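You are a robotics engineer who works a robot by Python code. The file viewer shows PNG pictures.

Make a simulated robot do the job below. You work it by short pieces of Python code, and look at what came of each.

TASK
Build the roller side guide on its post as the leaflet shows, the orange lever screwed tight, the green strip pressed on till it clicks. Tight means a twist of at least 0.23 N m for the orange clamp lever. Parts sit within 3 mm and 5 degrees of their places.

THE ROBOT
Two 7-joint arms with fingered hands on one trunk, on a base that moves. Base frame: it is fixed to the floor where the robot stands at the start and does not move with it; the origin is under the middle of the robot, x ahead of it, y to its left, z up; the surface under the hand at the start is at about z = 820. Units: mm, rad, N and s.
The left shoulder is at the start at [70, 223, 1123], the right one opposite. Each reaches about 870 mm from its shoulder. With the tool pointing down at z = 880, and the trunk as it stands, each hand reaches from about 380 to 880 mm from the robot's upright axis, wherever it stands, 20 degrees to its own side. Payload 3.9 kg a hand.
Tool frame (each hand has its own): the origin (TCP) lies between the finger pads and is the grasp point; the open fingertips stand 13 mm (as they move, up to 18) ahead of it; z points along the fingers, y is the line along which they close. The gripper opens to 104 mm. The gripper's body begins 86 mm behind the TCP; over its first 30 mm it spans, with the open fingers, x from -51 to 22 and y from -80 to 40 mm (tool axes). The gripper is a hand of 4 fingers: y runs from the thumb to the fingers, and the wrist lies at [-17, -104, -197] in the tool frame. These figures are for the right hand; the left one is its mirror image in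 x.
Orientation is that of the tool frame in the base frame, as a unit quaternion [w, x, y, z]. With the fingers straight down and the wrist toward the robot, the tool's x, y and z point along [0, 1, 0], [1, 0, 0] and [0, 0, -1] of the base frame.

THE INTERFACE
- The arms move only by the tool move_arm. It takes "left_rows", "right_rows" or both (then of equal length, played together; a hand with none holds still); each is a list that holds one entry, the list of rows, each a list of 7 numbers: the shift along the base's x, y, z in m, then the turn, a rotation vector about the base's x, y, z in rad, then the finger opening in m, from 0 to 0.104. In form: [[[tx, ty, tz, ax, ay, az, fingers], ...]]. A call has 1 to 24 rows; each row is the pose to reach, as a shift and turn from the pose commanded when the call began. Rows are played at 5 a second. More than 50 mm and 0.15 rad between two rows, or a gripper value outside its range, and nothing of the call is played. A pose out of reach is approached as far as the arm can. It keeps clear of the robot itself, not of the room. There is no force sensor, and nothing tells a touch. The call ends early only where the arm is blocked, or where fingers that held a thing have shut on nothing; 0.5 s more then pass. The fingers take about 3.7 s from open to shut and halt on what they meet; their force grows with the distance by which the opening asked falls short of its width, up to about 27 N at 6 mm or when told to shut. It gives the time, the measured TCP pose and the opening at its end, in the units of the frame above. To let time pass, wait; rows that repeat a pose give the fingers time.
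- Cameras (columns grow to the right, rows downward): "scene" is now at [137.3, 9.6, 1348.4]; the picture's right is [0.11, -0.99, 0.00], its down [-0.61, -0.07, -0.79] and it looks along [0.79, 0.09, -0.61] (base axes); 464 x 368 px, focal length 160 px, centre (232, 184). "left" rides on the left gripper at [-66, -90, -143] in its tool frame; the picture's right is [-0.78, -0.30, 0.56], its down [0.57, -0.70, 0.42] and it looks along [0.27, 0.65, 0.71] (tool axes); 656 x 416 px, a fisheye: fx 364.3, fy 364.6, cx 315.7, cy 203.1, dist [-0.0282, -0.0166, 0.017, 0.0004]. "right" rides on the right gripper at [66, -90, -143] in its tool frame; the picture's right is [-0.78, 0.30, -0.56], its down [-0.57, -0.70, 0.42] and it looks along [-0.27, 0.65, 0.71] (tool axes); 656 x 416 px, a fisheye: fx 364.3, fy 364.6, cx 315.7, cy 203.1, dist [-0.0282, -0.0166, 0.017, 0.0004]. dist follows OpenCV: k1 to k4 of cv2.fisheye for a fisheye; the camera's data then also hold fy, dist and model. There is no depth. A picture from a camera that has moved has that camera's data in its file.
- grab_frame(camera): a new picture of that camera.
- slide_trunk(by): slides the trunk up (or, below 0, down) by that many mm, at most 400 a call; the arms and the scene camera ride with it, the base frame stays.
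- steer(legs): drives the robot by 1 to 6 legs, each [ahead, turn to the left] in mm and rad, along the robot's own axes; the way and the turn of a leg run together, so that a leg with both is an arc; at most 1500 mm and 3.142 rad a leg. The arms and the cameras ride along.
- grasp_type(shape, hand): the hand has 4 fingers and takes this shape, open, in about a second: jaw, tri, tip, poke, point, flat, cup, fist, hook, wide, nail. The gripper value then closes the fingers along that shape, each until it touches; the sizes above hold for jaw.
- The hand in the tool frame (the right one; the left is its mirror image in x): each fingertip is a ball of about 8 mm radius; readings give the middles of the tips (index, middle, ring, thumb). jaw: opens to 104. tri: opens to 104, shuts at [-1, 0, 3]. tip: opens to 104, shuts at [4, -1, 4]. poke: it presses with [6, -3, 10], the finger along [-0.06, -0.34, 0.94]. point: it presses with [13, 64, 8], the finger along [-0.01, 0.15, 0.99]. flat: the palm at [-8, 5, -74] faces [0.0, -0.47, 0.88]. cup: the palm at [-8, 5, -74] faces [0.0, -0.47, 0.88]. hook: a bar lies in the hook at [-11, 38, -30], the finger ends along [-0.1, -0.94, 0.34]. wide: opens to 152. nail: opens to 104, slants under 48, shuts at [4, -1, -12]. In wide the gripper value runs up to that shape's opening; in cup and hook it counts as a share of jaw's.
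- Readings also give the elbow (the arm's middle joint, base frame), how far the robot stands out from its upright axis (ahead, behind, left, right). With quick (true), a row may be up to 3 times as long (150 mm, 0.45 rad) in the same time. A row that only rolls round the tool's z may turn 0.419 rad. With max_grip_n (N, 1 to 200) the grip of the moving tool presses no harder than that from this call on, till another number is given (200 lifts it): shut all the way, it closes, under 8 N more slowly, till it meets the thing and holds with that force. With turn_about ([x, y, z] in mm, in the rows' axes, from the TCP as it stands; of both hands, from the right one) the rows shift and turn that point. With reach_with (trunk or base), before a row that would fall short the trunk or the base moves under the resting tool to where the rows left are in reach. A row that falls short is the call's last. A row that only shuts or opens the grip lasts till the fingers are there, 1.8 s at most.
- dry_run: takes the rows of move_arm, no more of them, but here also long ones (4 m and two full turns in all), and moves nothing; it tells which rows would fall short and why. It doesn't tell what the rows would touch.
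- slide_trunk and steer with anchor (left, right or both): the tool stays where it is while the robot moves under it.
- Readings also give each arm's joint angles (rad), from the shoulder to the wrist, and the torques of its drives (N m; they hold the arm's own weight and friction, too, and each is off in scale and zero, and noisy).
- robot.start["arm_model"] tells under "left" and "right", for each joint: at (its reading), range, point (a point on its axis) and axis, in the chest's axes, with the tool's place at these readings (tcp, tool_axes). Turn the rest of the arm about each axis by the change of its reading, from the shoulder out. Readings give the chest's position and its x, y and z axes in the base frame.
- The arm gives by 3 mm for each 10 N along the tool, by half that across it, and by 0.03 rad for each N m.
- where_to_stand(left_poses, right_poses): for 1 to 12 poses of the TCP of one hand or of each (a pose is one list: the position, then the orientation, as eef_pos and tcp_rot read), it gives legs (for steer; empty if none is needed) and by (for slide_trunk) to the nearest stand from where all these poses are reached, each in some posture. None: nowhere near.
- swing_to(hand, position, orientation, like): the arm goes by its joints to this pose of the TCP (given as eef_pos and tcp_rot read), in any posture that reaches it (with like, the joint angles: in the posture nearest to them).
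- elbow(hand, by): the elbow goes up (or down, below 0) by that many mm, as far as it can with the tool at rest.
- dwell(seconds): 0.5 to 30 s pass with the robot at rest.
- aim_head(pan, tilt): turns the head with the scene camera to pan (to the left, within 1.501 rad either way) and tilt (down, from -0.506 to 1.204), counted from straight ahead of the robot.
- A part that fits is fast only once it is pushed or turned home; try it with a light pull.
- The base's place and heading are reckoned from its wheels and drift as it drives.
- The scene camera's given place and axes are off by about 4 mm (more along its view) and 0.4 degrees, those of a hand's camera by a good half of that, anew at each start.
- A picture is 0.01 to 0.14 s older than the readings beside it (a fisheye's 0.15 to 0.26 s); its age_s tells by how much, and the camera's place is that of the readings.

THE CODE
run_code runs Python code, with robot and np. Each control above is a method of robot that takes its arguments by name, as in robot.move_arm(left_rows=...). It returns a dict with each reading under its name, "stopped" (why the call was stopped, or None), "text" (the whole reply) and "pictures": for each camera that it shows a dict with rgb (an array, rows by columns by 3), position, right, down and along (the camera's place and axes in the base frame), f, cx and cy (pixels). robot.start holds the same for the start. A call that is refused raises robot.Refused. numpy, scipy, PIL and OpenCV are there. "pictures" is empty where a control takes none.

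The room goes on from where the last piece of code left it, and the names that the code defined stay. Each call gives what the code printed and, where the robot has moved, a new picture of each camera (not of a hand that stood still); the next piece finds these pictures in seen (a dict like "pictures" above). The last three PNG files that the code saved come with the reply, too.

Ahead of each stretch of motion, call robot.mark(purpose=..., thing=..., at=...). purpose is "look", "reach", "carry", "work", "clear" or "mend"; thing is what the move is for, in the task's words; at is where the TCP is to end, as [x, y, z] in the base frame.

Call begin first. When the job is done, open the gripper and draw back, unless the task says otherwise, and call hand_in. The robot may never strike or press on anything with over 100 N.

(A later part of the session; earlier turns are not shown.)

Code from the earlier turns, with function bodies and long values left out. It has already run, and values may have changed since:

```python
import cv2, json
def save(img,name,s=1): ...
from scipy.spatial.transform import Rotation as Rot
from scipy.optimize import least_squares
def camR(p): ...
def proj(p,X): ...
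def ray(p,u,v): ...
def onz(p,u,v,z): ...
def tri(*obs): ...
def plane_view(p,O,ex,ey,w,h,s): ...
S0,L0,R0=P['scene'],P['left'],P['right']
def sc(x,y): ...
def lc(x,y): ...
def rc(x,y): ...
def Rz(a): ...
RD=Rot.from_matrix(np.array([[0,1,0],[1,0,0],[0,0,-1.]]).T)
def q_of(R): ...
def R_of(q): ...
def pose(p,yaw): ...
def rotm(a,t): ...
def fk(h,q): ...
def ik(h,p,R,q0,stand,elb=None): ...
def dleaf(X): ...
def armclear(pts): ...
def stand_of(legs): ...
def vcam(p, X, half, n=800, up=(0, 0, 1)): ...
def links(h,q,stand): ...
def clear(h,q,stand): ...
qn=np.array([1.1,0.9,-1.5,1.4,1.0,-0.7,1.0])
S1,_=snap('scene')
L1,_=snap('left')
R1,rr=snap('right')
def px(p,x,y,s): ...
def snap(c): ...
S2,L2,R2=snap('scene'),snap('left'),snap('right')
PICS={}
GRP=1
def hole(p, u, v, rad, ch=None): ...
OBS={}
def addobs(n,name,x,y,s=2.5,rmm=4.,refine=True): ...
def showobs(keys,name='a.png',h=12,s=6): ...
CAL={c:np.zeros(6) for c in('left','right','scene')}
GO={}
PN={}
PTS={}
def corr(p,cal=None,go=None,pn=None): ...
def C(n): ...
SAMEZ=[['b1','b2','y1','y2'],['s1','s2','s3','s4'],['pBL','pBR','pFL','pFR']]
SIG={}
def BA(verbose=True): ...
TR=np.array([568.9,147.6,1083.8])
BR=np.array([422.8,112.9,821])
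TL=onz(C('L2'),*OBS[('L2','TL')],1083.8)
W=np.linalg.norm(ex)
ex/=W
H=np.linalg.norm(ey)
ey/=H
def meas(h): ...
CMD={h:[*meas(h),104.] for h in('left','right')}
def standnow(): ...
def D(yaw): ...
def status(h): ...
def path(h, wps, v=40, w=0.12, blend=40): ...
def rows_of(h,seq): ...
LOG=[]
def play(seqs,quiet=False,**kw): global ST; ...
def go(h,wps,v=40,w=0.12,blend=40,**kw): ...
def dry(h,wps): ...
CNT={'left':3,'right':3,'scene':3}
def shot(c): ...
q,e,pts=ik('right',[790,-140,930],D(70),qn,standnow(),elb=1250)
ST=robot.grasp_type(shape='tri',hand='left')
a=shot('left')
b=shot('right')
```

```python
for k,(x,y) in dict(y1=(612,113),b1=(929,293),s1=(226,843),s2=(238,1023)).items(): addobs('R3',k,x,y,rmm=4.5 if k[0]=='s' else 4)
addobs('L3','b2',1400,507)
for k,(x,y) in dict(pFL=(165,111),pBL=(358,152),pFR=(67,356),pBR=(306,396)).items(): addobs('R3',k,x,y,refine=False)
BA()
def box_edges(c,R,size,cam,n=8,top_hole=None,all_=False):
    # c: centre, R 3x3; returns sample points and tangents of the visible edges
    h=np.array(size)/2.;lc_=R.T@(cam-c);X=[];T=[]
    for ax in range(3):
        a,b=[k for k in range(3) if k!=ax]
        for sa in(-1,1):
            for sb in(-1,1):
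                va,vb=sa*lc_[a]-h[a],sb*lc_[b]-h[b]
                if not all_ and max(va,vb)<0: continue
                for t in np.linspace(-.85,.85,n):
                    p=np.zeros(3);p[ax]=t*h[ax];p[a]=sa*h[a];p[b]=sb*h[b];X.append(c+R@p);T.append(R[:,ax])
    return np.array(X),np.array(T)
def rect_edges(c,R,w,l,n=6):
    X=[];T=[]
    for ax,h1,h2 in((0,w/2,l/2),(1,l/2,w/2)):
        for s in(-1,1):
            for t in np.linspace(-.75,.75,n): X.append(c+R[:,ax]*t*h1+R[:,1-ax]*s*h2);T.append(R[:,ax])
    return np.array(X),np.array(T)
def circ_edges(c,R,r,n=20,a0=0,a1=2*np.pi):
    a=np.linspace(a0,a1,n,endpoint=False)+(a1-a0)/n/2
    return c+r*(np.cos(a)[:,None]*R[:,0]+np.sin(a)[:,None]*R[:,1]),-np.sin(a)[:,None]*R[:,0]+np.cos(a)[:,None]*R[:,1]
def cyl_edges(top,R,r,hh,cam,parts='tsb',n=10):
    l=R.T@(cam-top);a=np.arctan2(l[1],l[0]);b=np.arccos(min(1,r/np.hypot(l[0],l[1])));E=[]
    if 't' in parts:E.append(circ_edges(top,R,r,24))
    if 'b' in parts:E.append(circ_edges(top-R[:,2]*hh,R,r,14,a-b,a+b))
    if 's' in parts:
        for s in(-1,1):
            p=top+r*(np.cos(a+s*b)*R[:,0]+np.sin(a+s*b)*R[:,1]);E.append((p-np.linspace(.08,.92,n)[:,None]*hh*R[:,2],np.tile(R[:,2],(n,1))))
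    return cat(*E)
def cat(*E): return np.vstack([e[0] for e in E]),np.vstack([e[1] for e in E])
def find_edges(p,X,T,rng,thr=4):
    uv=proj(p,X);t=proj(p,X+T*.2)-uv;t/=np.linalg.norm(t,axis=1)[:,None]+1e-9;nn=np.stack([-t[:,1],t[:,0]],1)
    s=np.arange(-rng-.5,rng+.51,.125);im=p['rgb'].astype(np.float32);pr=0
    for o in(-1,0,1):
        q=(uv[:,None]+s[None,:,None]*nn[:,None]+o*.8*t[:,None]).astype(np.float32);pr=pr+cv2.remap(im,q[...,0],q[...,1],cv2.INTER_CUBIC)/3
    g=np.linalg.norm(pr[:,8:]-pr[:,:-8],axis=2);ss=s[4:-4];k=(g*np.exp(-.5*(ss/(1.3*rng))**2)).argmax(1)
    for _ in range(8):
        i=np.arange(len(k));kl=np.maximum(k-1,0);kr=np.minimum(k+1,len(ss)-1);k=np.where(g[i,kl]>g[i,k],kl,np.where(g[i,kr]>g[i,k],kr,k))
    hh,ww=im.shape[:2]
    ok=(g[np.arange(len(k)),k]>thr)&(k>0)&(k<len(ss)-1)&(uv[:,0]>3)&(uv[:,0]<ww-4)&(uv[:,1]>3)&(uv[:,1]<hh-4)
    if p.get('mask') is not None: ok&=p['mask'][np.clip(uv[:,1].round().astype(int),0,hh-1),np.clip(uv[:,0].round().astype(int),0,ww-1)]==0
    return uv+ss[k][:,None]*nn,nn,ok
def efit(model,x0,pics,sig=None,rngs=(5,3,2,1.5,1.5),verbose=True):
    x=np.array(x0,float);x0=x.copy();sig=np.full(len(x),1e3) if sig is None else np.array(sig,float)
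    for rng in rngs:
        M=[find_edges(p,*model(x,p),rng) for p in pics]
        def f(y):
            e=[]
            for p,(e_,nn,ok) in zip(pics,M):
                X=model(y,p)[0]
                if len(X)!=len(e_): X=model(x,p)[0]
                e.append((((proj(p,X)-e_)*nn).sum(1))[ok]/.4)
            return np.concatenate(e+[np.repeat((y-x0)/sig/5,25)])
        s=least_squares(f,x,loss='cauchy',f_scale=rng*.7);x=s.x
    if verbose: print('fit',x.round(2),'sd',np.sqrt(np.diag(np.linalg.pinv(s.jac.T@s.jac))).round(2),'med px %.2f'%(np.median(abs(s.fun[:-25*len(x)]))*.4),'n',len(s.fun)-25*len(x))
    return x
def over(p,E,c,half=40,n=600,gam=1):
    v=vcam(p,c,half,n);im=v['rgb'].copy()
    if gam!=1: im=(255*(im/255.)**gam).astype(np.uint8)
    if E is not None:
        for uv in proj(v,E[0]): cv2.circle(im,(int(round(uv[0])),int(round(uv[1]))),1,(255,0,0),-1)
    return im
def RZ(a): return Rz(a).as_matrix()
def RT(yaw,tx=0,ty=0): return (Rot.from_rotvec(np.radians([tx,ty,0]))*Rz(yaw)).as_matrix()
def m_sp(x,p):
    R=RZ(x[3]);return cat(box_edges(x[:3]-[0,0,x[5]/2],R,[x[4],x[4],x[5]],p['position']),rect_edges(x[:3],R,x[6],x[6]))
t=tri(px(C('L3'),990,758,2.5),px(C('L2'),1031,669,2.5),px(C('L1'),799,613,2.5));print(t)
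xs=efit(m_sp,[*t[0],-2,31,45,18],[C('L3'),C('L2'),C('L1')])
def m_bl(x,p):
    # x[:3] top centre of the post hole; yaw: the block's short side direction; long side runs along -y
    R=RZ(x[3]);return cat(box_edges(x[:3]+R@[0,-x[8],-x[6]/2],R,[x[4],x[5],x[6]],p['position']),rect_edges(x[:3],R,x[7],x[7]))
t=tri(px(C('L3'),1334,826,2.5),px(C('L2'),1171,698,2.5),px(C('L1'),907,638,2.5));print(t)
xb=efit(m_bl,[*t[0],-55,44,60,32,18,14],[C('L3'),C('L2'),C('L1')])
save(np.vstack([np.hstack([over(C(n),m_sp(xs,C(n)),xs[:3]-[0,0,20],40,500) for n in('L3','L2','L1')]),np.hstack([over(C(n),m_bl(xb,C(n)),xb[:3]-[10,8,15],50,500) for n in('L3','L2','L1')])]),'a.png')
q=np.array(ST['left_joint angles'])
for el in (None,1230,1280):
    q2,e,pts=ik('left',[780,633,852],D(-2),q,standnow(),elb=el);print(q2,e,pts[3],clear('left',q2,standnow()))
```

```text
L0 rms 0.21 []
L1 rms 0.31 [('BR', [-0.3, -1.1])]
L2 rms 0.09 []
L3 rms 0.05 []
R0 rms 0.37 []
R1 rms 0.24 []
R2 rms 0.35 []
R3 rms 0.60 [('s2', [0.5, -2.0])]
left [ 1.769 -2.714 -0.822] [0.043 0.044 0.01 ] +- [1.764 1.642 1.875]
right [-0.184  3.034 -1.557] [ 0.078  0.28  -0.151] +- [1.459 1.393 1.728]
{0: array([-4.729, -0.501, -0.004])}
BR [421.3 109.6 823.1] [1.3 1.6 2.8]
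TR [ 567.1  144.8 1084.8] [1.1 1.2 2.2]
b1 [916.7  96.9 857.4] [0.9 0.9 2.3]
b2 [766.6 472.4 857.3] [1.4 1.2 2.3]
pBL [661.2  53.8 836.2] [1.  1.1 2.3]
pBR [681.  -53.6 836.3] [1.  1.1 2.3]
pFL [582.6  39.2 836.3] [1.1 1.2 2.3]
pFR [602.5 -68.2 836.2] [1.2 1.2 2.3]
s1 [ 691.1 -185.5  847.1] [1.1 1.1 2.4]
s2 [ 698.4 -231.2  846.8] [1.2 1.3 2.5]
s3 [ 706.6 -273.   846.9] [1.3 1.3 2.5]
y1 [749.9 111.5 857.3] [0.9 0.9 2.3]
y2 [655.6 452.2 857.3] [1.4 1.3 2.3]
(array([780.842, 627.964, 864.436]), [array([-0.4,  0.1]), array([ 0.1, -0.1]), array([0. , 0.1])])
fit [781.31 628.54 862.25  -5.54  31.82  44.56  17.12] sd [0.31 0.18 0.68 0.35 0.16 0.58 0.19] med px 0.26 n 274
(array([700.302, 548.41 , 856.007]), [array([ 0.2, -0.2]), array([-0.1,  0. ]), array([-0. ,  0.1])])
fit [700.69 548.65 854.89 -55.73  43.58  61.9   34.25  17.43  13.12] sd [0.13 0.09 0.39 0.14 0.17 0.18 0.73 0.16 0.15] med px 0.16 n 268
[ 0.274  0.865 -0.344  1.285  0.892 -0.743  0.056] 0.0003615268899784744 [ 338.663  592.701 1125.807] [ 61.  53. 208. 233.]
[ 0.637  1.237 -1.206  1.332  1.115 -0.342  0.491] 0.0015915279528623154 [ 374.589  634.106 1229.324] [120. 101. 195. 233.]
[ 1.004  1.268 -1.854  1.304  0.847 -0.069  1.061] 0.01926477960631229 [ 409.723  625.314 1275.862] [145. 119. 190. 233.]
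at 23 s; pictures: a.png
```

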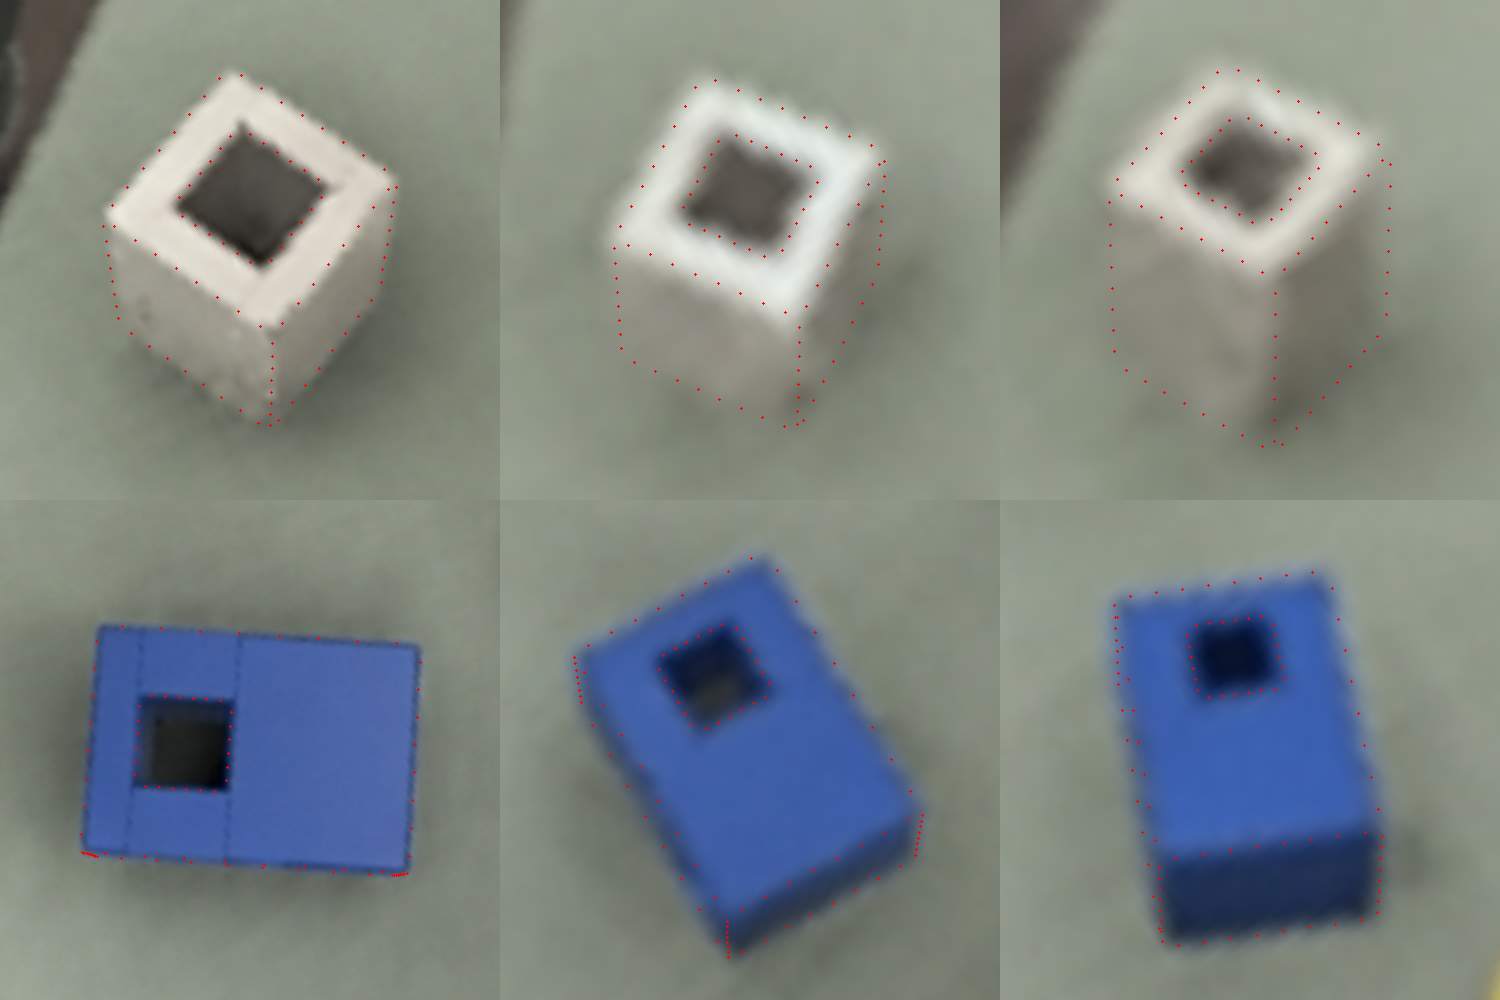

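```python
addobs('R3','s2',238,1023.5,refine=False)
BA()
xs=efit(m_sp,xs+[1,2,0,0,0,0,0],[C('L3'),C('L2'),C('L1')]);xb=efit(m_bl,xb+[1,2,0,0,0,0,0,0,0],[C('L3'),C('L2'),C('L1')])
g=np.array([xs[0],xs[1],854])
robot.mark(purpose="reach",thing="spacer",at=g.tolist())
ST=robot.elbow(hand='left',by=130);status('left')
go('left',[(g+[0,0,70],D(-5.5),58),(g+[0,0,35],None,56)],v=30)
a=shot('left');save(PICS[a]['rgb'],'a.png',2.5);save(over(C(a),m_sp(xs,C(a)),xs[:3]-[0,0,10],50,700),'b.png')
```

```text
L0 rms 0.23 []
L1 rms 0.29 [('BR', [-0.3, -1.1])]
L2 rms 0.10 []
L3 rms 0.01 []
R0 rms 0.26 []
R1 rms 0.12 []
R2 rms 0.25 []
R3 rms 0.16 []
left [-0.187 -0.242 -0.968] [0.017 0.055 0.072] +- [1.695 1.526 1.881]
right [-0.885  2.842 -1.944] [ 0.02   0.142 -0.12 ] +- [1.441 1.357 1.71 ]
{0: array([-5.189, -1.081, -0.003])}
BR [419.3 111.2 820.9] [1.3 1.5 2.7]
TR [ 566.1  146.1 1083.4] [1.1 1.1 2.2]
b1 [916.4  98.4 855.2] [0.9 0.9 2.3]
b2 [765.8 475.2 855.3] [1.4 1.1 2.3]
pBL [659.6  55.2 834.4] [1.  1.1 2.2]
pBR [679.5 -52.6 834.4] [1.  1.1 2.2]
pFL [580.8  40.6 834.5] [1.1 1.2 2.2]
pFR [600.6 -67.4 834.4] [1.1 1.2 2.2]
s1 [ 689.8 -185.5  844.6] [1.1 1.1 2.4]
s2 [ 697.8 -228.6  844.5] [1.1 1.2 2.4]
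s3 [ 705.5 -272.2  844.5] [1.3 1.3 2.4]
y1 [748.9 113.3 855.3] [0.9 0.9 2.3]
y2 [654.6 455.  855.2] [1.4 1.3 2.3]
fit [780.62 632.23 860.51  -5.43  31.94  44.63  17.26] sd [0.29 0.16 0.64 0.33 0.14 0.59 0.17] med px 0.24 n 274
fit [699.52 551.95 853.21 -55.8   43.85  62.25  33.98  17.57  13.21] sd [0.15 0.1  0.43 0.13 0.15 0.19 0.75 0.16 0.17] med px 0.17 n 268
left t 24.8 stopped None pos [765.1 631.7 990.5] ypr [-2.11  0.08 -0.08] err [0.1 1.7 0.5] [-0.08  0.08 -0.11] gap 71.3
   tips [[-11.0, 42.5, 4.2], [10.9, 43.2, 4.1], [30.9, -6.7, -54.1], [0.1, -44.6, 2.9]]
   q [ 0.581  1.548 -0.937  1.7    1.258 -0.576  0.461] tau [12.29, 12.54, 9.64, -1.36, -0.92, 0.72, 0.05] elbow [325.0, 665.7, 1302.1] chest [ 168.1  162.1 1300.6   -0. ] clear [209. 165. 194. 207.]
left t 26.4 stopped None pos [780.9 632.9 888.7] ypr [-5.68 -0.01 -0.16] err [ 0.3  0.7 -0.3] [-0.16  0.01 -0.18] gap 55.4
   tips [[-9.5, 36.3, 4.3], [11.4, 35.4, 3.8], [30.9, -6.7, -54.1], [0.2, -36.6, 2.2]]
   q [ 0.562  1.288 -0.997  1.419  1.248 -0.466  0.267] tau [13.23, 12.73, 9.29, 0.12, -1.0, 0.94, 0.09] elbow [358.9, 643.6, 1232.6] chest [ 167.9  162.5 1300.8   -0. ] clear [138. 116. 196. 220.]
pic L4
at 26 s; pictures: scene, left, a.png, b.png
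```

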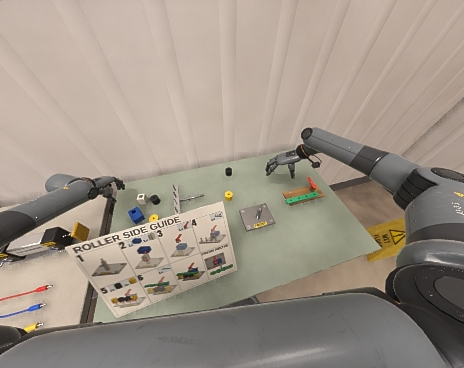

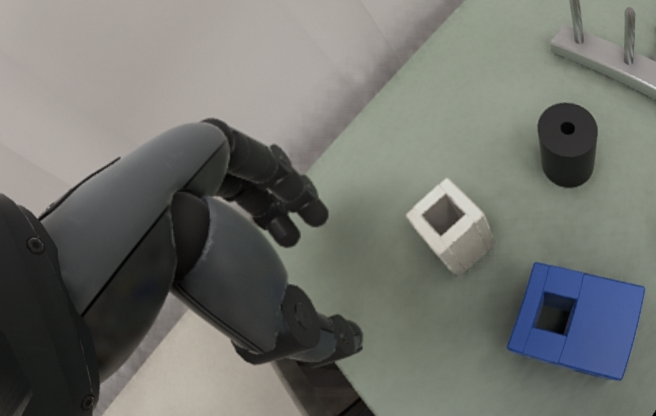

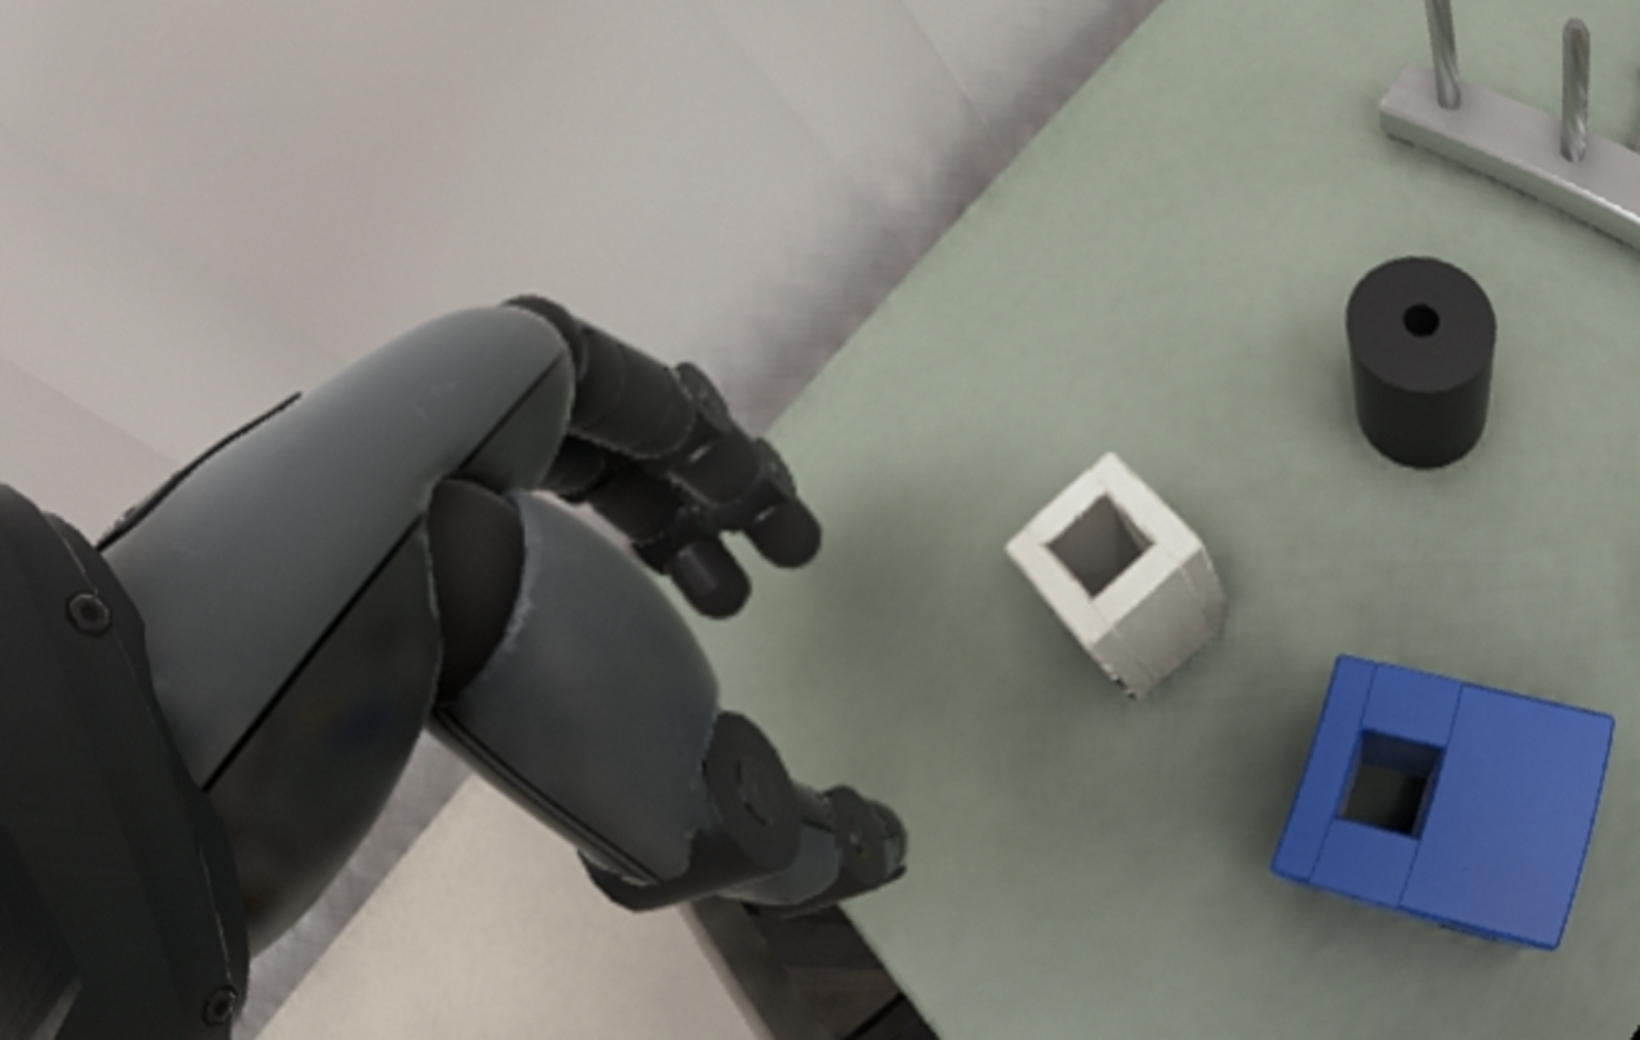

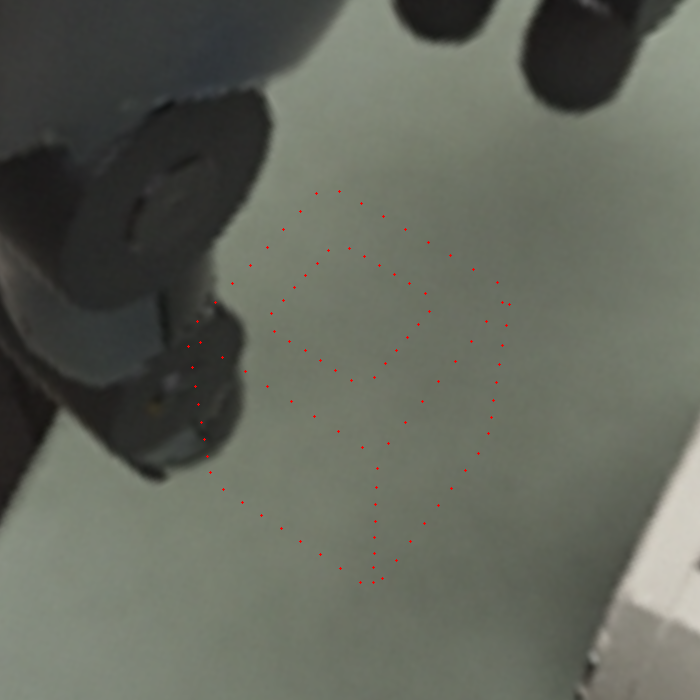

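```python
a=shot('left')
print(np.abs(PICS['L5']['rgb'].astype(int)-PICS['L4']['rgb']).mean())
addobs('L4','b2',1421,320);BA(False)
print(proj(C('L4'),PTS['b2']),OBS[('L4','b2')],PTS['b2'])
cs_=np.array([onz(*px(C('L4'),x,y,2.5),862) for x,y in[(1112,453),(1202,542),(1094,645),(1005,548)]]);print(cs_,cs_.mean(0))
d=cs_[1]-cs_[2];y0=np.degrees(np.arctan2(d[1],d[0]));print(y0)
xb=efit(m_bl,xb,[C('L4'),C('L3'),C('L2'),C('L1')])
xs2=efit(m_sp,[*cs_.mean(0),y0,32,44,17.4],[C('L4')],sig=[99,99,99,99,.05,2,1])
save(np.hstack([over(C('L4'),m_sp(xs2,C('L4')),xs2[:3]-[0,0,15],40,550),over(C('L5'),m_sp(xs2,C('L5')),xs2[:3]-[0,0,15],40,550),over(C('L4'),m_bl(xb,C('L4')),xb[:3]-[10,8,15],50,550)]),'a.png')
```

```text
pic L5
15.275082815431519
[568.109 127.852] (568.0416337938224, 127.79756084178634) [766.436 474.689 856.173]
[[792.546 551.283 862.   ]
 [761.78  550.065 862.   ]
 [759.815 580.491 862.   ]
 [791.736 583.123 862.   ]] [776.469 566.241 862.   ]
-86.30522464076816
fit [699.97 551.2  855.8  -55.49  43.5   60.75  35.11  17.47  13.89] sd [0.08 0.06 0.34 0.11 0.12 0.17 0.73 0.09 0.11] med px 0.24 n 337
fit [776.19 566.81 863.64 -88.27  32.    44.39  17.04] sd [0.28 0.05 0.5  0.26 0.05 0.46 0.13] med px 0.15 n 78
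at 26 s; pictures: a.png
```

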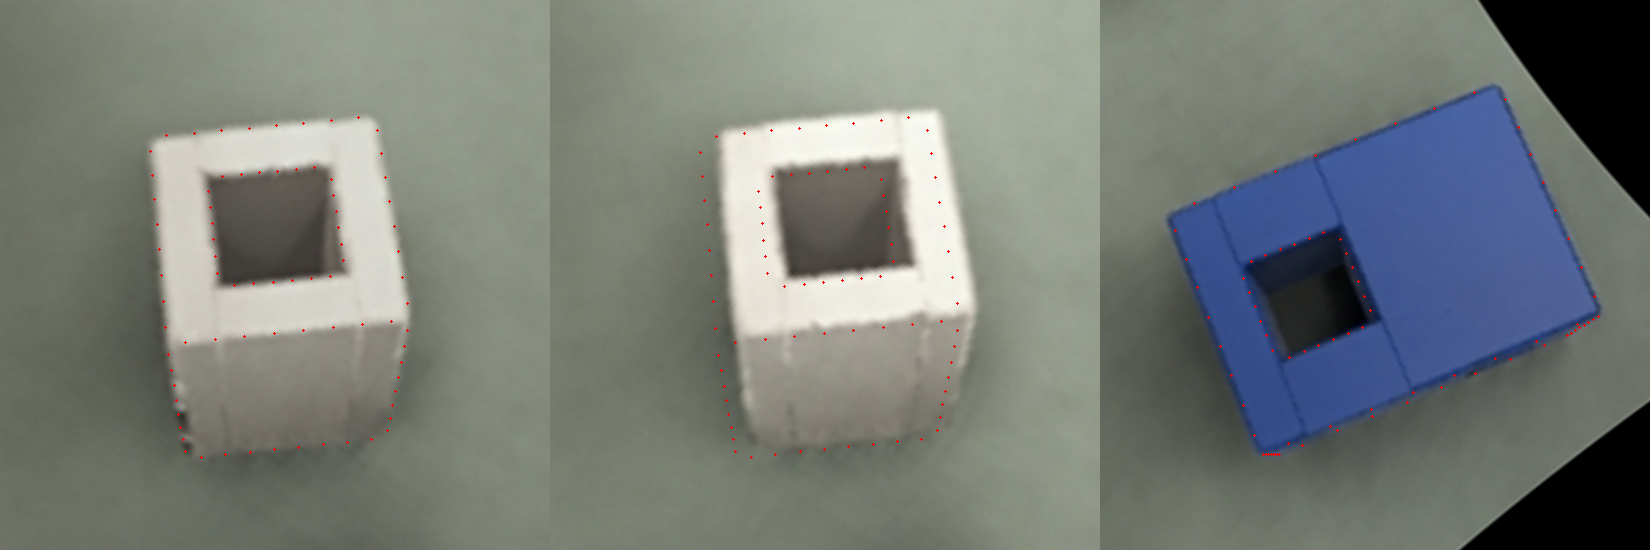

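```python
a=shot('left')
for n in('L4','L5','L6'):
    print(PICS[n]['position'],PICS[n]['age_s'],hole(PICS[n],568,128,7))
    PN[n]=PN['L4']
    xs2=efit(m_sp,xs2,[C(n)],sig=[99,99,99,99,.05,2,1],rngs=(7,5,3,2,1.5))
save(np.hstack([over(C(n),m_sp(xs2,C(n)),xs2[:3]-[0,0,15],40,550) for n in('L5','L6')]),'a.png')
```

```text
pic L6
[ 684.7  575.3 1031.6] 0.173 (568.0366377330305, 127.79661179352652)
fit [776.12 566.8  863.73 -88.3   32.    44.22  17.04] sd [0.27 0.05 0.49 0.25 0.05 0.47 0.12] med px 0.12 n 78
[ 684.7  575.3 1031.7] 0.176 (567.2786382861487, 127.86728754121653)
fit [776.81 564.38 863.1  -88.05  32.    44.71  17.3 ] sd [0.28 0.07 0.51 0.31 0.05 0.48 0.14] med px 0.15 n 76
[ 684.7  575.3 1031.7] 0.176 (567.273662361337, 127.87722355565904)
fit [776.74 564.36 863.19 -88.13  32.    44.48  17.34] sd [0.29 0.07 0.53 0.32 0.05 0.52 0.13] med px 0.22 n 77
at 26 s; pictures: a.png
```

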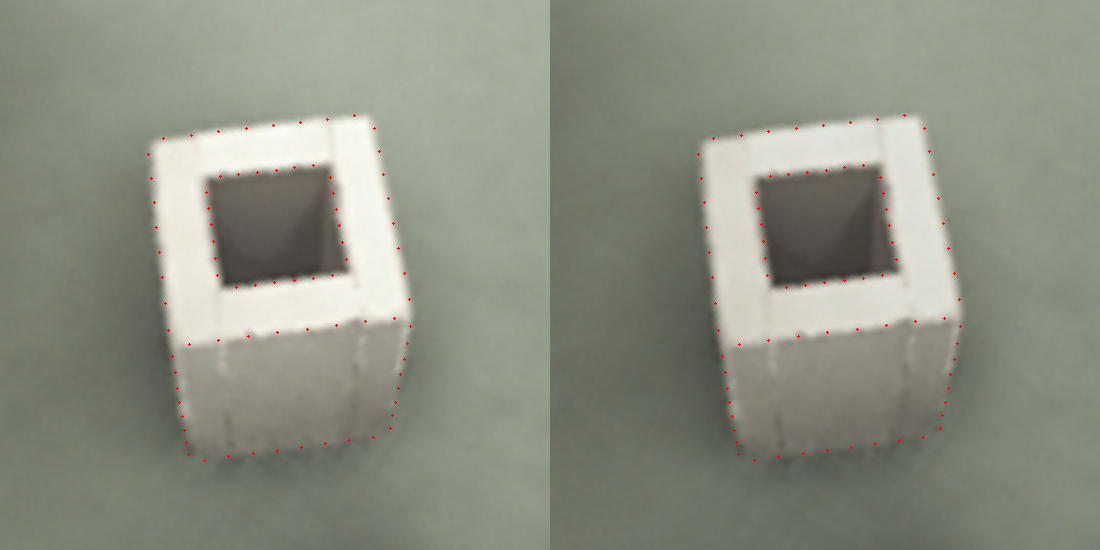

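```python
import time
def predict(h,wps):
    q=np.array(ST[h+'_joint angles']);mn=np.full(4,999.);me=0
    for p,R,g in path(h,wps):
        q,e,pts=ik(h,p,R,q,standnow());c=clear(h,q,standnow());mn=np.minimum(mn,c);me=max(me,e)
    print('pred',h,'min clear',mn,'end',c,'q',q.round(2),'elbow',pts[3].round(),'err %.1f'%me);return mn.min()
g=np.array([776.8,563.3,854])
wp=[(g+[0,0,35],D(2),52),(g,None,52)]
if predict('left',wp)>78:
    robot.mark(purpose="reach",thing="spacer",at=g.tolist())
    go('left',wp,v=20,blend=10)
    time.sleep(.3);a=shot('left');save(over(C(a),m_sp(xs2,C(a)),xs2[:3]-[0,0,10],50,700),'b.png')
```

```text
pred left min clear [ 79.  52. 164. 210.] end [ 79.  52. 169. 217.] q [ 0.43  1.13 -0.91  1.5   0.69 -0.57  0.8 ] elbow [ 352.  629. 1185.] err 0.0
at 26 s; pictures: none, as the robot has not moved
```

```python
robot.mark(purpose="reach",thing="spacer",at=g.tolist())
ST=robot.elbow(hand='left',by=70);status('left')
c=predict('left',wp)
go('left',wp if c>85 else wp[:1],v=20,blend=10)
time.sleep(.3);a=shot('left');save(over(C(a),m_sp(xs2,C(a)),xs2[:3]-[0,0,10],50,700),'b.png')
```

```text
left t 28.0 stopped None pos [780.9 633.1 888.9] ypr [-5.68  0.07 -0.25] err [ 0.3  0.9 -0.1] [-0.24  0.09 -0.18] gap 55.9
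   tips [[-9.5, 36.3, 4.3], [11.4, 35.4, 3.8], [30.9, -6.7, -54.1], [0.2, -36.6, 2.2]]
   q [ 1.093  1.358 -1.812  1.433  1.344 -0.164  0.513] tau [14.46, 8.77, 7.93, -3.35, -0.67, 0.73, 0.03] elbow [401.1, 633.8, 1302.9] chest [ 169.7  161.4 1301.2   -0. ] clear [173. 139. 189. 221.]
pred left min clear [112.  78. 160. 210.] end [112.  78. 167. 217.] q [ 0.75  1.27 -1.43  1.5   0.6  -0.38  1.19] elbow [ 385.  634. 1243.] err 0.0
left t 29.7 stopped None pos [776.7 565.6 888.4] ypr [ 1.78 -0.25  0.24] err [-0.1  2.3 -0.6] [ 0.25 -0.24 -0.22] gap 52.0
   tips [[-10.0, 32.9, 4.2], [10.5, 32.3, 4.3], [30.9, -6.7, -54.1], [0.6, -35.2, 2.7]]
   q [ 0.817  1.349 -1.459  1.597  0.661 -0.417  1.159] tau [14.36, 10.18, 8.35, -0.97, -0.63, 0.57, 0.07] elbow [376.6, 641.7, 1269.4] chest [ 169.4  161.6 1301.1   -0. ] clear [137.  94. 157. 206.]
pic L7
at 30 s; pictures: scene, left, b.png
```

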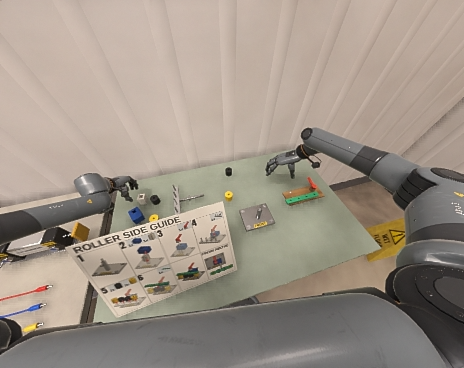

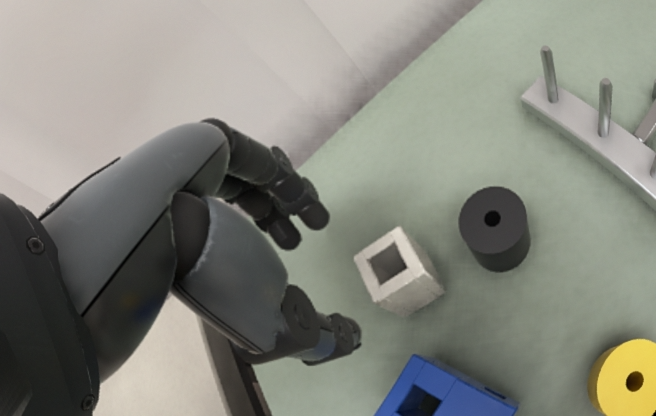

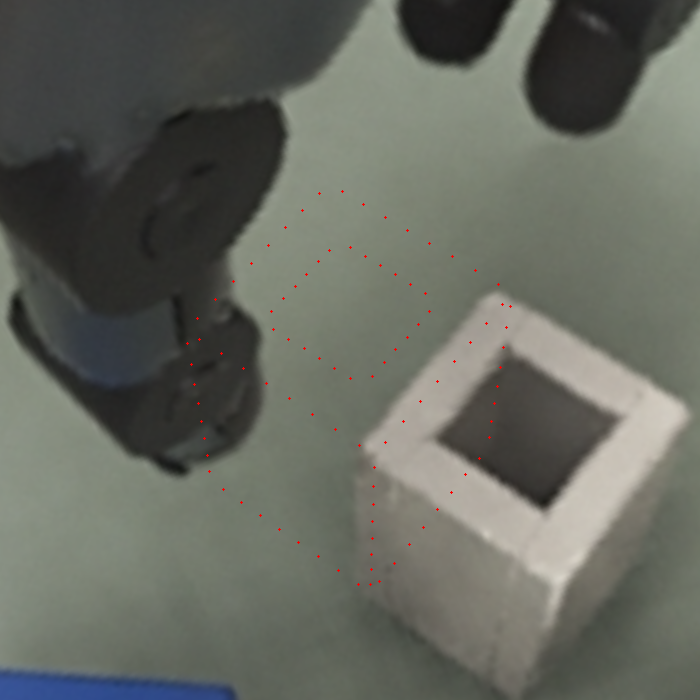

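```python
xs3=xs2.copy();xs3[:3]=onz(C('L7'),386,263,863.5);print(xs3)
xs3=efit(m_sp,xs3,[C('L7')],sig=[99,99,99,99,.05,2,1],rngs=(7,5,3,2,1.5))
ST=robot.dwell(seconds=1.0);a=shot('left');print(ST['time_s'])
xs3=efit(m_sp,xs3,[C(a)],sig=[99,99,99,99,.05,2,1],rngs=(7,5,3,2,1.5))
save(over(C(a),m_sp(xs3,C(a)),xs3[:3]-[0,0,10],60,700),'b.png')
```

```text
[777.125 535.174 863.5   -88.127  32.     44.484  17.336]
fit [777.23 535.03 862.38 -88.12  32.    44.7   17.33] sd [0.28 0.13 0.53 0.23 0.05 0.46 0.13] med px 0.19 n 91
pic L8
30.7
fit [776.86 535.47 863.04 -88.11  32.    44.84  17.44] sd [0.32 0.14 0.58 0.22 0.05 0.48 0.13] med px 0.20 n 91
at 31 s; pictures: scene, b.png
```

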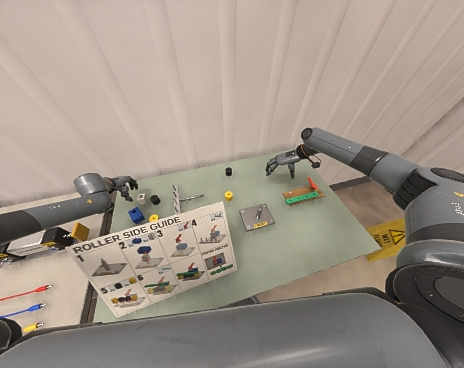

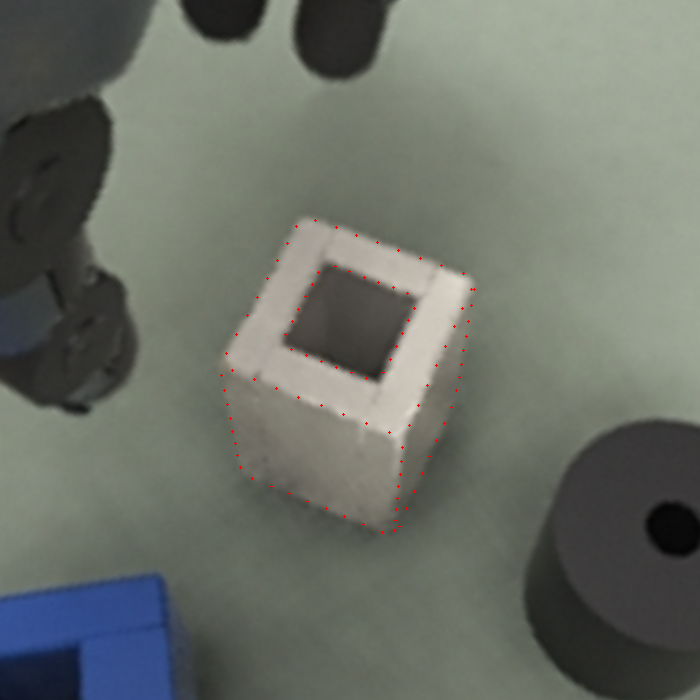

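```python
g=np.array([777,533.2,855])
wp=[(g+[0,0,34],D(2),47),(g,None,47)]
predict('left',wp)
q=np.array(ST['left_joint angles'])
for dz in(0,40,70):
  for de in(-60,-20):
    s=standnow()+[0,0,dz,0];o=[]
    for p,y in((g,2),([634,-6,865],10.5),([690,545,845],-55.5),([655,455,850],-70),([766,475,850],-40)):
        q2,e,pts=ik('left',p,D(y),q,s,elb=s[2]+de);o.append((round(e,1),int(pts[3][2]-s[2]),clear('left',q2,s)[:2].tolist(),q2[[1,2]].round(2).tolist()))
    print(dz,de,o)
```

```text
pred left min clear [102.  70. 153. 204.] end [102.  70. 160. 210.] q [ 0.75  1.25 -1.42  1.55  0.53 -0.45  1.26] elbow [ 388.  631. 1239.] err 0.0
0 -60 [(np.float64(0.0), -60, [103.0, 72.0], [1.25, -1.45]), (np.float64(0.0), -60, [90.0, 66.0], [0.03, -1.95]), (np.float64(0.0), -59, [149.0, 127.0], [1.32, -1.4]), (np.float64(0.0), -59, [129.0, 92.0], [1.31, -1.36]), (np.float64(0.0), -60, [111.0, 102.0], [1.19, -1.34])]
0 -20 [(np.float64(0.0), -20, [131.0, 93.0], [1.26, -1.89]), (np.float64(0.0), -20, [121.0, 79.0], [-0.03, -2.07]), (np.float64(0.0), -19, [158.0, 125.0], [1.34, -1.92]), (np.float64(0.0), -19, [143.0, 93.0], [1.34, -1.83]), (np.float64(0.0), -21, [144.0, 131.0], [1.19, -1.7])]
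40 -60 [(np.float64(0.0), -60, [127.0, 91.0], [1.17, -1.75]), (np.float64(0.0), -60, [122.0, 81.0], [-0.08, -2.1]), (np.float64(0.0), -59, [155.0, 122.0], [1.24, -1.78]), (np.float64(0.0), -59, [140.0, 90.0], [1.24, -1.68]), (np.float64(0.0), -59, [134.0, 114.0], [1.08, -1.92])]
40 -20 [(np.float64(0.0), -24, [167.0, 133.0], [1.1, -2.2]), (np.float64(0.0), -20, [155.0, 97.0], [-0.18, -2.26]), (np.float64(0.0), -20, [168.0, 118.0], [1.18, -2.3]), (np.float64(0.0), -20, [158.0, 88.0], [1.22, -2.15]), (np.float64(0.0), -20, [163.0, 127.0], [1.01, -2.28])]
70 -60 [(np.float64(0.0), -62, [154.0, 118.0], [1.06, -2.01]), (np.float64(0.0), -60, [148.0, 94.0], [-0.19, -2.26]), (np.float64(0.0), -60, [162.0, 117.0], [1.13, -2.09]), (np.float64(0.0), -59, [151.0, 88.0], [1.16, -1.94]), (np.float64(0.0), -60, [153.0, 121.0], [0.97, -2.13])]
70 -20 [(np.float64(0.2), -49, [176.0, 148.0], [1.02, -2.15]), (np.float64(0.0), -24, [183.0, 108.0], [-0.35, -2.45]), (np.float64(0.1), -33, [175.0, 116.0], [1.02, -2.52]), (np.float64(0.0), -20, [175.0, 89.0], [1.07, -2.4]), (np.float64(0.0), -29, [185.0, 137.0], [0.82, -2.52])]
at 31 s; pictures: none, as the robot has not moved
```

```python
robot.mark(purpose="reach",thing="spacer",at=g.tolist())
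ST=robot.slide_trunk(by=50,anchor='both');status('left');status('right')
c=predict('left',wp)
if c>70:
    go('left',wp,v=18,blend=8)
    time.sleep(.3);a=shot('left');save(over(C(a),m_sp(xs3,C(a)),xs3[:3]-[0,0,10],50,700),'b.png')
```

```text
left t 32.0 stopped None pos [777.2 565.9 888.7] ypr [ 1.78 -0.25  0.24] err [ 0.4  2.6 -0.3] [ 0.25 -0.24 -0.22] gap 52.0
   tips [[-10.0, 32.9, 4.2], [10.5, 32.3, 4.3], [30.9, -6.7, -54.1], [0.6, -35.2, 2.7]]
   q [ 0.759  1.236 -1.477  1.449  0.541 -0.347  1.244] tau [13.8, 9.52, 7.94, -1.12, -0.77, 0.5, 0.15] elbow [388.8, 630.3, 1286.7] chest [ 168.6  162.3 1349.    -0. ] clear [143.  97. 156. 206.]
right t 32.0 stopped None pos [ 791.1 -139.8  928.8] ypr [69.96  0.13  0.09] err [ 1.1  0.2 -1.2] [-0.09  0.13 -0.04] gap 103.6
   tips [[12.3, 58.8, 2.8], [-11.5, 60.3, 3.7], [-35.1, 60.0, -0.3], [-0.3, -59.9, 0.7]]
   q [ 0.874  0.984 -1.073  1.131  2.016 -0.955 -1.225] tau [16.13, 7.3, 7.0, 1.85, -0.09, 0.42, -0.09] elbow [446.8, -256.5, 1266.7] chest [ 168.6  162.3 1349.    -0. ] clear [429. 395. 381. 372.]
pred left min clear [105.  73. 153. 204.] end [105.  73. 160. 210.] q [ 0.7   1.12 -1.43  1.38  0.43 -0.38  1.31] elbow [ 395.  616. 1254.] err 0.0
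left t 33.6 stopped None pos [778.2 534.2 853.9] ypr [ 1.78 -0.16  0.16] err [ 1.2  1.  -1.1] [ 0.16 -0.16 -0.22] gap 47.2
   tips [[-10.0, 31.4, 4.1], [10.6, 30.8, 3.8], [30.9, -6.7, -54.1], [-0.4, -32.2, 3.2]]
   q [ 0.688  1.119 -1.414  1.377  0.428 -0.38   1.302] tau [14.36, 10.15, 8.31, -0.02, -0.77, 0.38, 0.16] elbow [396.3, 614.8, 1251.3] chest [ 168.6  162.3 1348.7   -0. ] clear [103.  72. 161. 211.]
pic L9
at 34 s; pictures: scene, left, b.png
```

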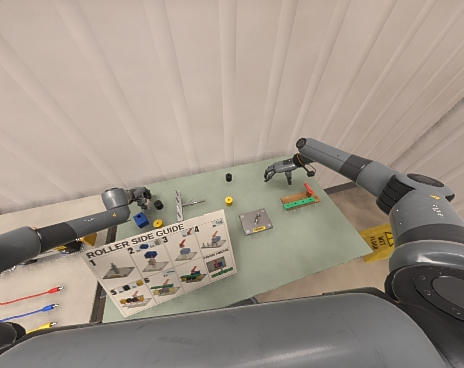

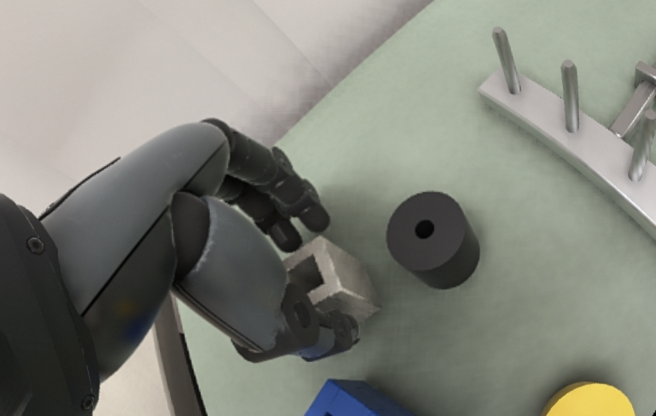

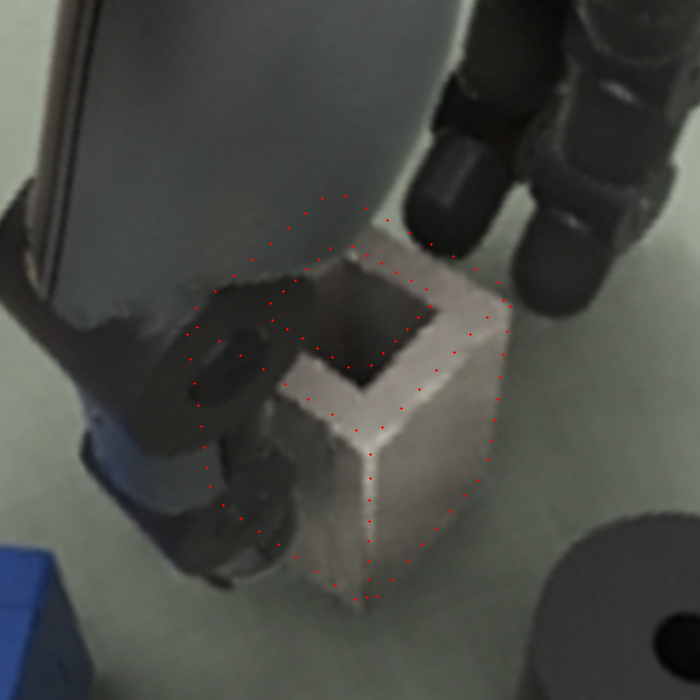

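```python
def tips(h,st=None):
    st=ST if st is None else st
    return np.array(st[h+'_eef_pos'])+R_of(st[h+'_tcp_rot']).apply(np.array(st[h+'_fingertips']))
def grip(h,gap,n=1,**kw): return play({h:[(CMD[h][0],CMD[h][1],gap)]*n},**kw)
v=vcam(C('L9'),xs3[:3]-[0,0,10],50,700);print(proj(v,tips('left')))
grip('left',15,max_grip_n=14)
time.sleep(.3);a=shot('left')
robot.mark(purpose="carry",thing="spacer",at=[630,-6,985])
go('left',[(g+[0,0,60],None,None)],v=20)
time.sleep(.3);b=shot('left')
xs4=xs3+[0,0,60,0,0,0,0]
save(np.hstack([over(C(a),m_sp(xs3,C(a)),xs3[:3]-[0,0,10],50,700),over(C(b),m_sp(xs4,C(b)),xs4[:3]-[0,0,10],50,700)]),'b.png')
predict('left',[([800,480,1000],D(0),None),([780,150,1020],D(5),None),([630,-6,990],D(10.5),None),([630,-6,865],D(10.5),None)])
```

```text
[[539.84  268.979]
 [429.61  210.308]
 [122.266 -40.398]
 [214.438 510.366]]
left t 34.9 stopped None pos [778.2 534.5 854. ] ypr [ 1.94 -0.16  0.16] err [ 1.2  1.3 -1. ] [ 0.16 -0.16 -0.06] gap 27.3
   tips [[-9.0, 22.2, 4.4], [11.5, 22.4, 4.4], [30.3, -7.1, -59.7], [-0.3, -22.2, 2.8]]
   q [ 0.686  1.119 -1.412  1.377  0.426 -0.38   1.302] tau [14.32, 9.63, 8.11, 0.12, -0.69, 0.37, 0.12] elbow [396.3, 614.8, 1251.3] chest [ 168.6  162.3 1348.7   -0. ] clear [103.  71. 161. 211.]
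pic L10
left t 36.3 stopped None pos [777.1 534.6 914.5] ypr [ 1.78 -0.33  0.16] err [ 0.1  1.4 -0.5] [ 0.17 -0.32 -0.22] gap 26.4
   tips [[-9.0, 22.2, 4.4], [11.5, 22.4, 4.4], [30.0, -4.6, -64.4], [-0.3, -22.2, 2.8]]
   q [ 0.766  1.272 -1.422  1.581  0.545 -0.459  1.246] tau [14.77, 10.22, 8.64, 0.04, -0.73, 0.45, 0.11] elbow [385.4, 635.9, 1293.7] chest [ 168.5  162.3 1348.7   -0. ] clear [152. 103. 145. 193.]
pic L11
pred left min clear [ 67.  67.  96. 150.] end [ 67.  67. 136. 226.] q [ 1.01 -0.01 -1.73  1.27  0.39 -1.39  2.04] elbow [ 479.  316. 1184.] err 0.0
at 36 s; pictures: scene, left, b.png
```

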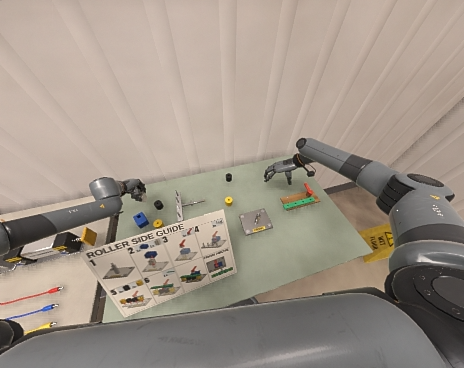

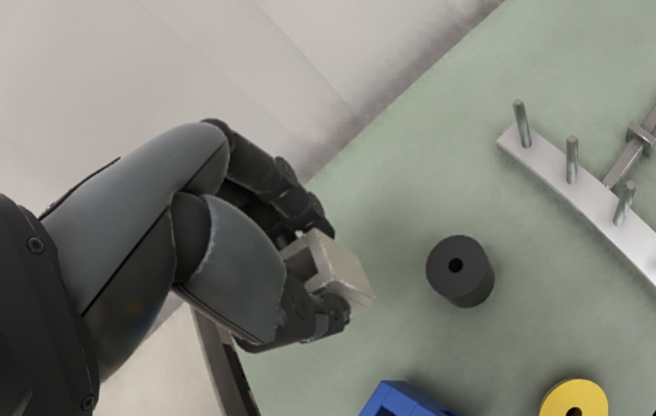

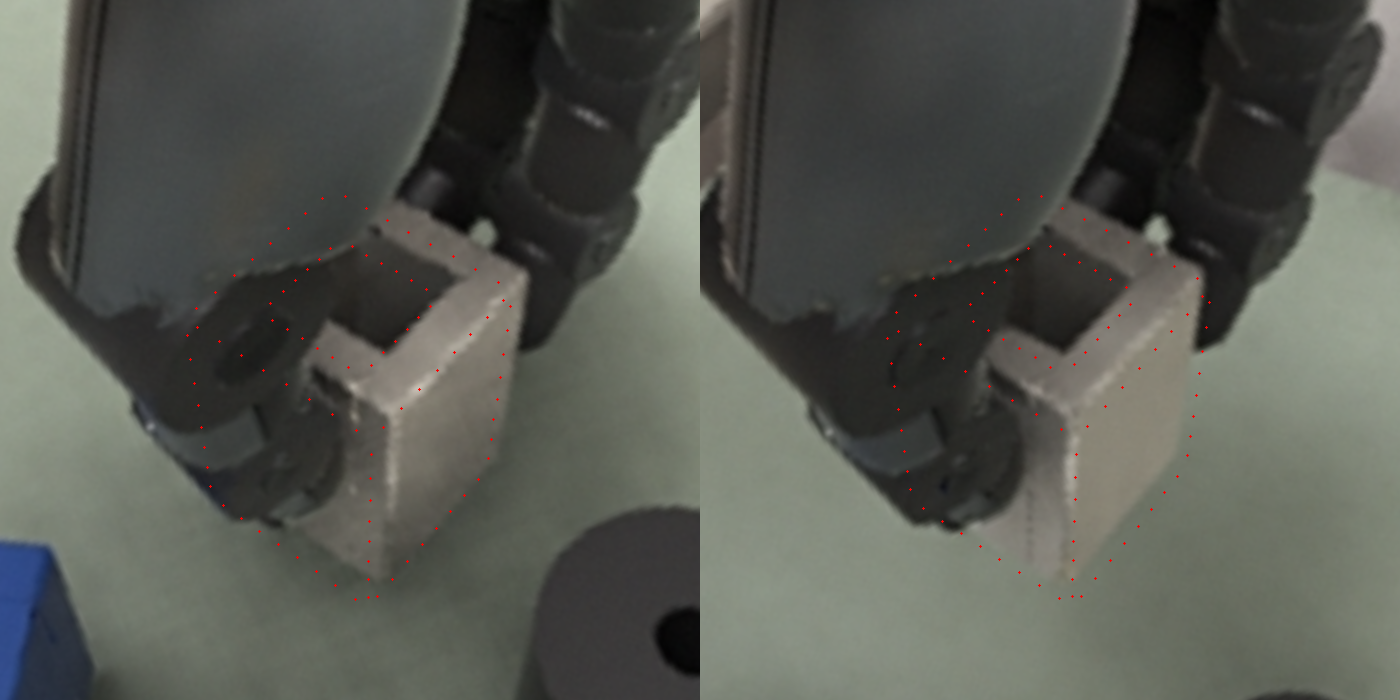

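```python
def cam_at(h,p,R):
    n='L3' if h=='left' else 'R3';c=C(n);st=PICS[n]['st'];p0=np.array(st[h+'_eef_pos']);M=(R*R_of(st[h+'_tcp_rot']).inv()).as_matrix()
    q=dict(c);q.update(position=np.array(p)+M@(c['position']-p0),right=M@c['right'],down=M@c['down'],along=M@c['along']);return q
def DP(yaw,pitch=0,roll=0): return Rz(yaw)*Rot.from_euler('y',-pitch,degrees=True)*Rot.from_euler('x',roll,degrees=True)*RD
PP=np.array([[630,-6,828],[630,-6,930],[630,-6,990],[580,40,834],[600,-67,834]])
for p,y,pi,ro in [([790,-140,930],70,0,0),([790,-120,930],80,15,10),([780,-115,930],85,15,12),([770,-120,920],85,20,15),([780,-110,940],90,20,10)]:
    c=cam_at('right',p,DP(y,pi,ro));d=PP[1]-c['position']
    print(p,y,pi,ro,c['position'].round(),'az %.0f el %.0f d %.0f'%(np.degrees(np.arctan2(d[1],d[0])),np.degrees(np.arcsin(-d[2]/np.linalg.norm(d))),np.linalg.norm(d)),proj(c,PP).round().tolist())
    predict('right',[(p,DP(y,pi,ro),None)])
```

```text
[790, -140, 930] 70 0 0 [ 696. -205. 1074.] az 108 el 35 d 254 [[87.0, 100.0], [107.0, 1.0], [133.0, -79.0], [63.0, 46.0], [25.0, 142.0]]
pred right min clear [429. 396. 381. 373.] end [429. 396. 381. 373.] q [ 0.87  0.99 -1.07  1.13  2.02 -0.96 -1.23] elbow [ 447. -257. 1267.] err 0.0
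[790, -120, 930] 80 15 10 [ 728. -241. 1054.] az 113 el 26 d 283 [[104.0, 170.0], [125.0, 68.0], [149.0, -7.0], [86.0, 121.0], [42.0, 194.0]]
pred right min clear [345. 358. 384. 380.] end [345. 358. 390. 408.] q [ 0.95  0.53 -0.3   0.36  1.58 -1.55 -1.66] elbow [ 502. -155. 1239.] err 9.6
[780, -115, 930] 85 15 12 [ 734. -241. 1056.] az 114 el 26 d 286 [[130.0, 180.0], [152.0, 80.0], [175.0, 7.0], [114.0, 131.0], [67.0, 199.0]]
pred right min clear [342. 353. 380. 378.] end [342. 353. 380. 407.] q [ 0.96  0.52 -0.33  0.36  1.58 -1.61 -1.69] elbow [ 504. -150. 1239.] err 14.2
[770, -120, 920] 85 20 15 [ 731. -258. 1035.] az 112 el 21 d 291 [[142.0, 193.0], [166.0, 90.0], [190.0, 17.0], [124.0, 147.0], [80.0, 209.0]]
pred right min clear [345. 357. 381. 379.] end [345. 357. 381. 413.] q [ 0.92  0.52 -0.26  0.36  1.58 -1.65 -1.71] elbow [ 498. -156. 1231.] err 25.1
[780, -110, 940] 90 20 10 [ 740. -250. 1053.] az 114 el 25 d 294 [[129.0, 194.0], [159.0, 97.0], [187.0, 27.0], [118.0, 146.0], [66.0, 205.0]]
pred right min clear [343. 355. 376. 379.] end [343. 355. 376. 413.] q [ 0.96  0.52 -0.27  0.36  1.58 -1.67 -1.77] elbow [ 505. -152. 1240.] err 19.5
at 36 s; pictures: none, as the robot has not moved
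```

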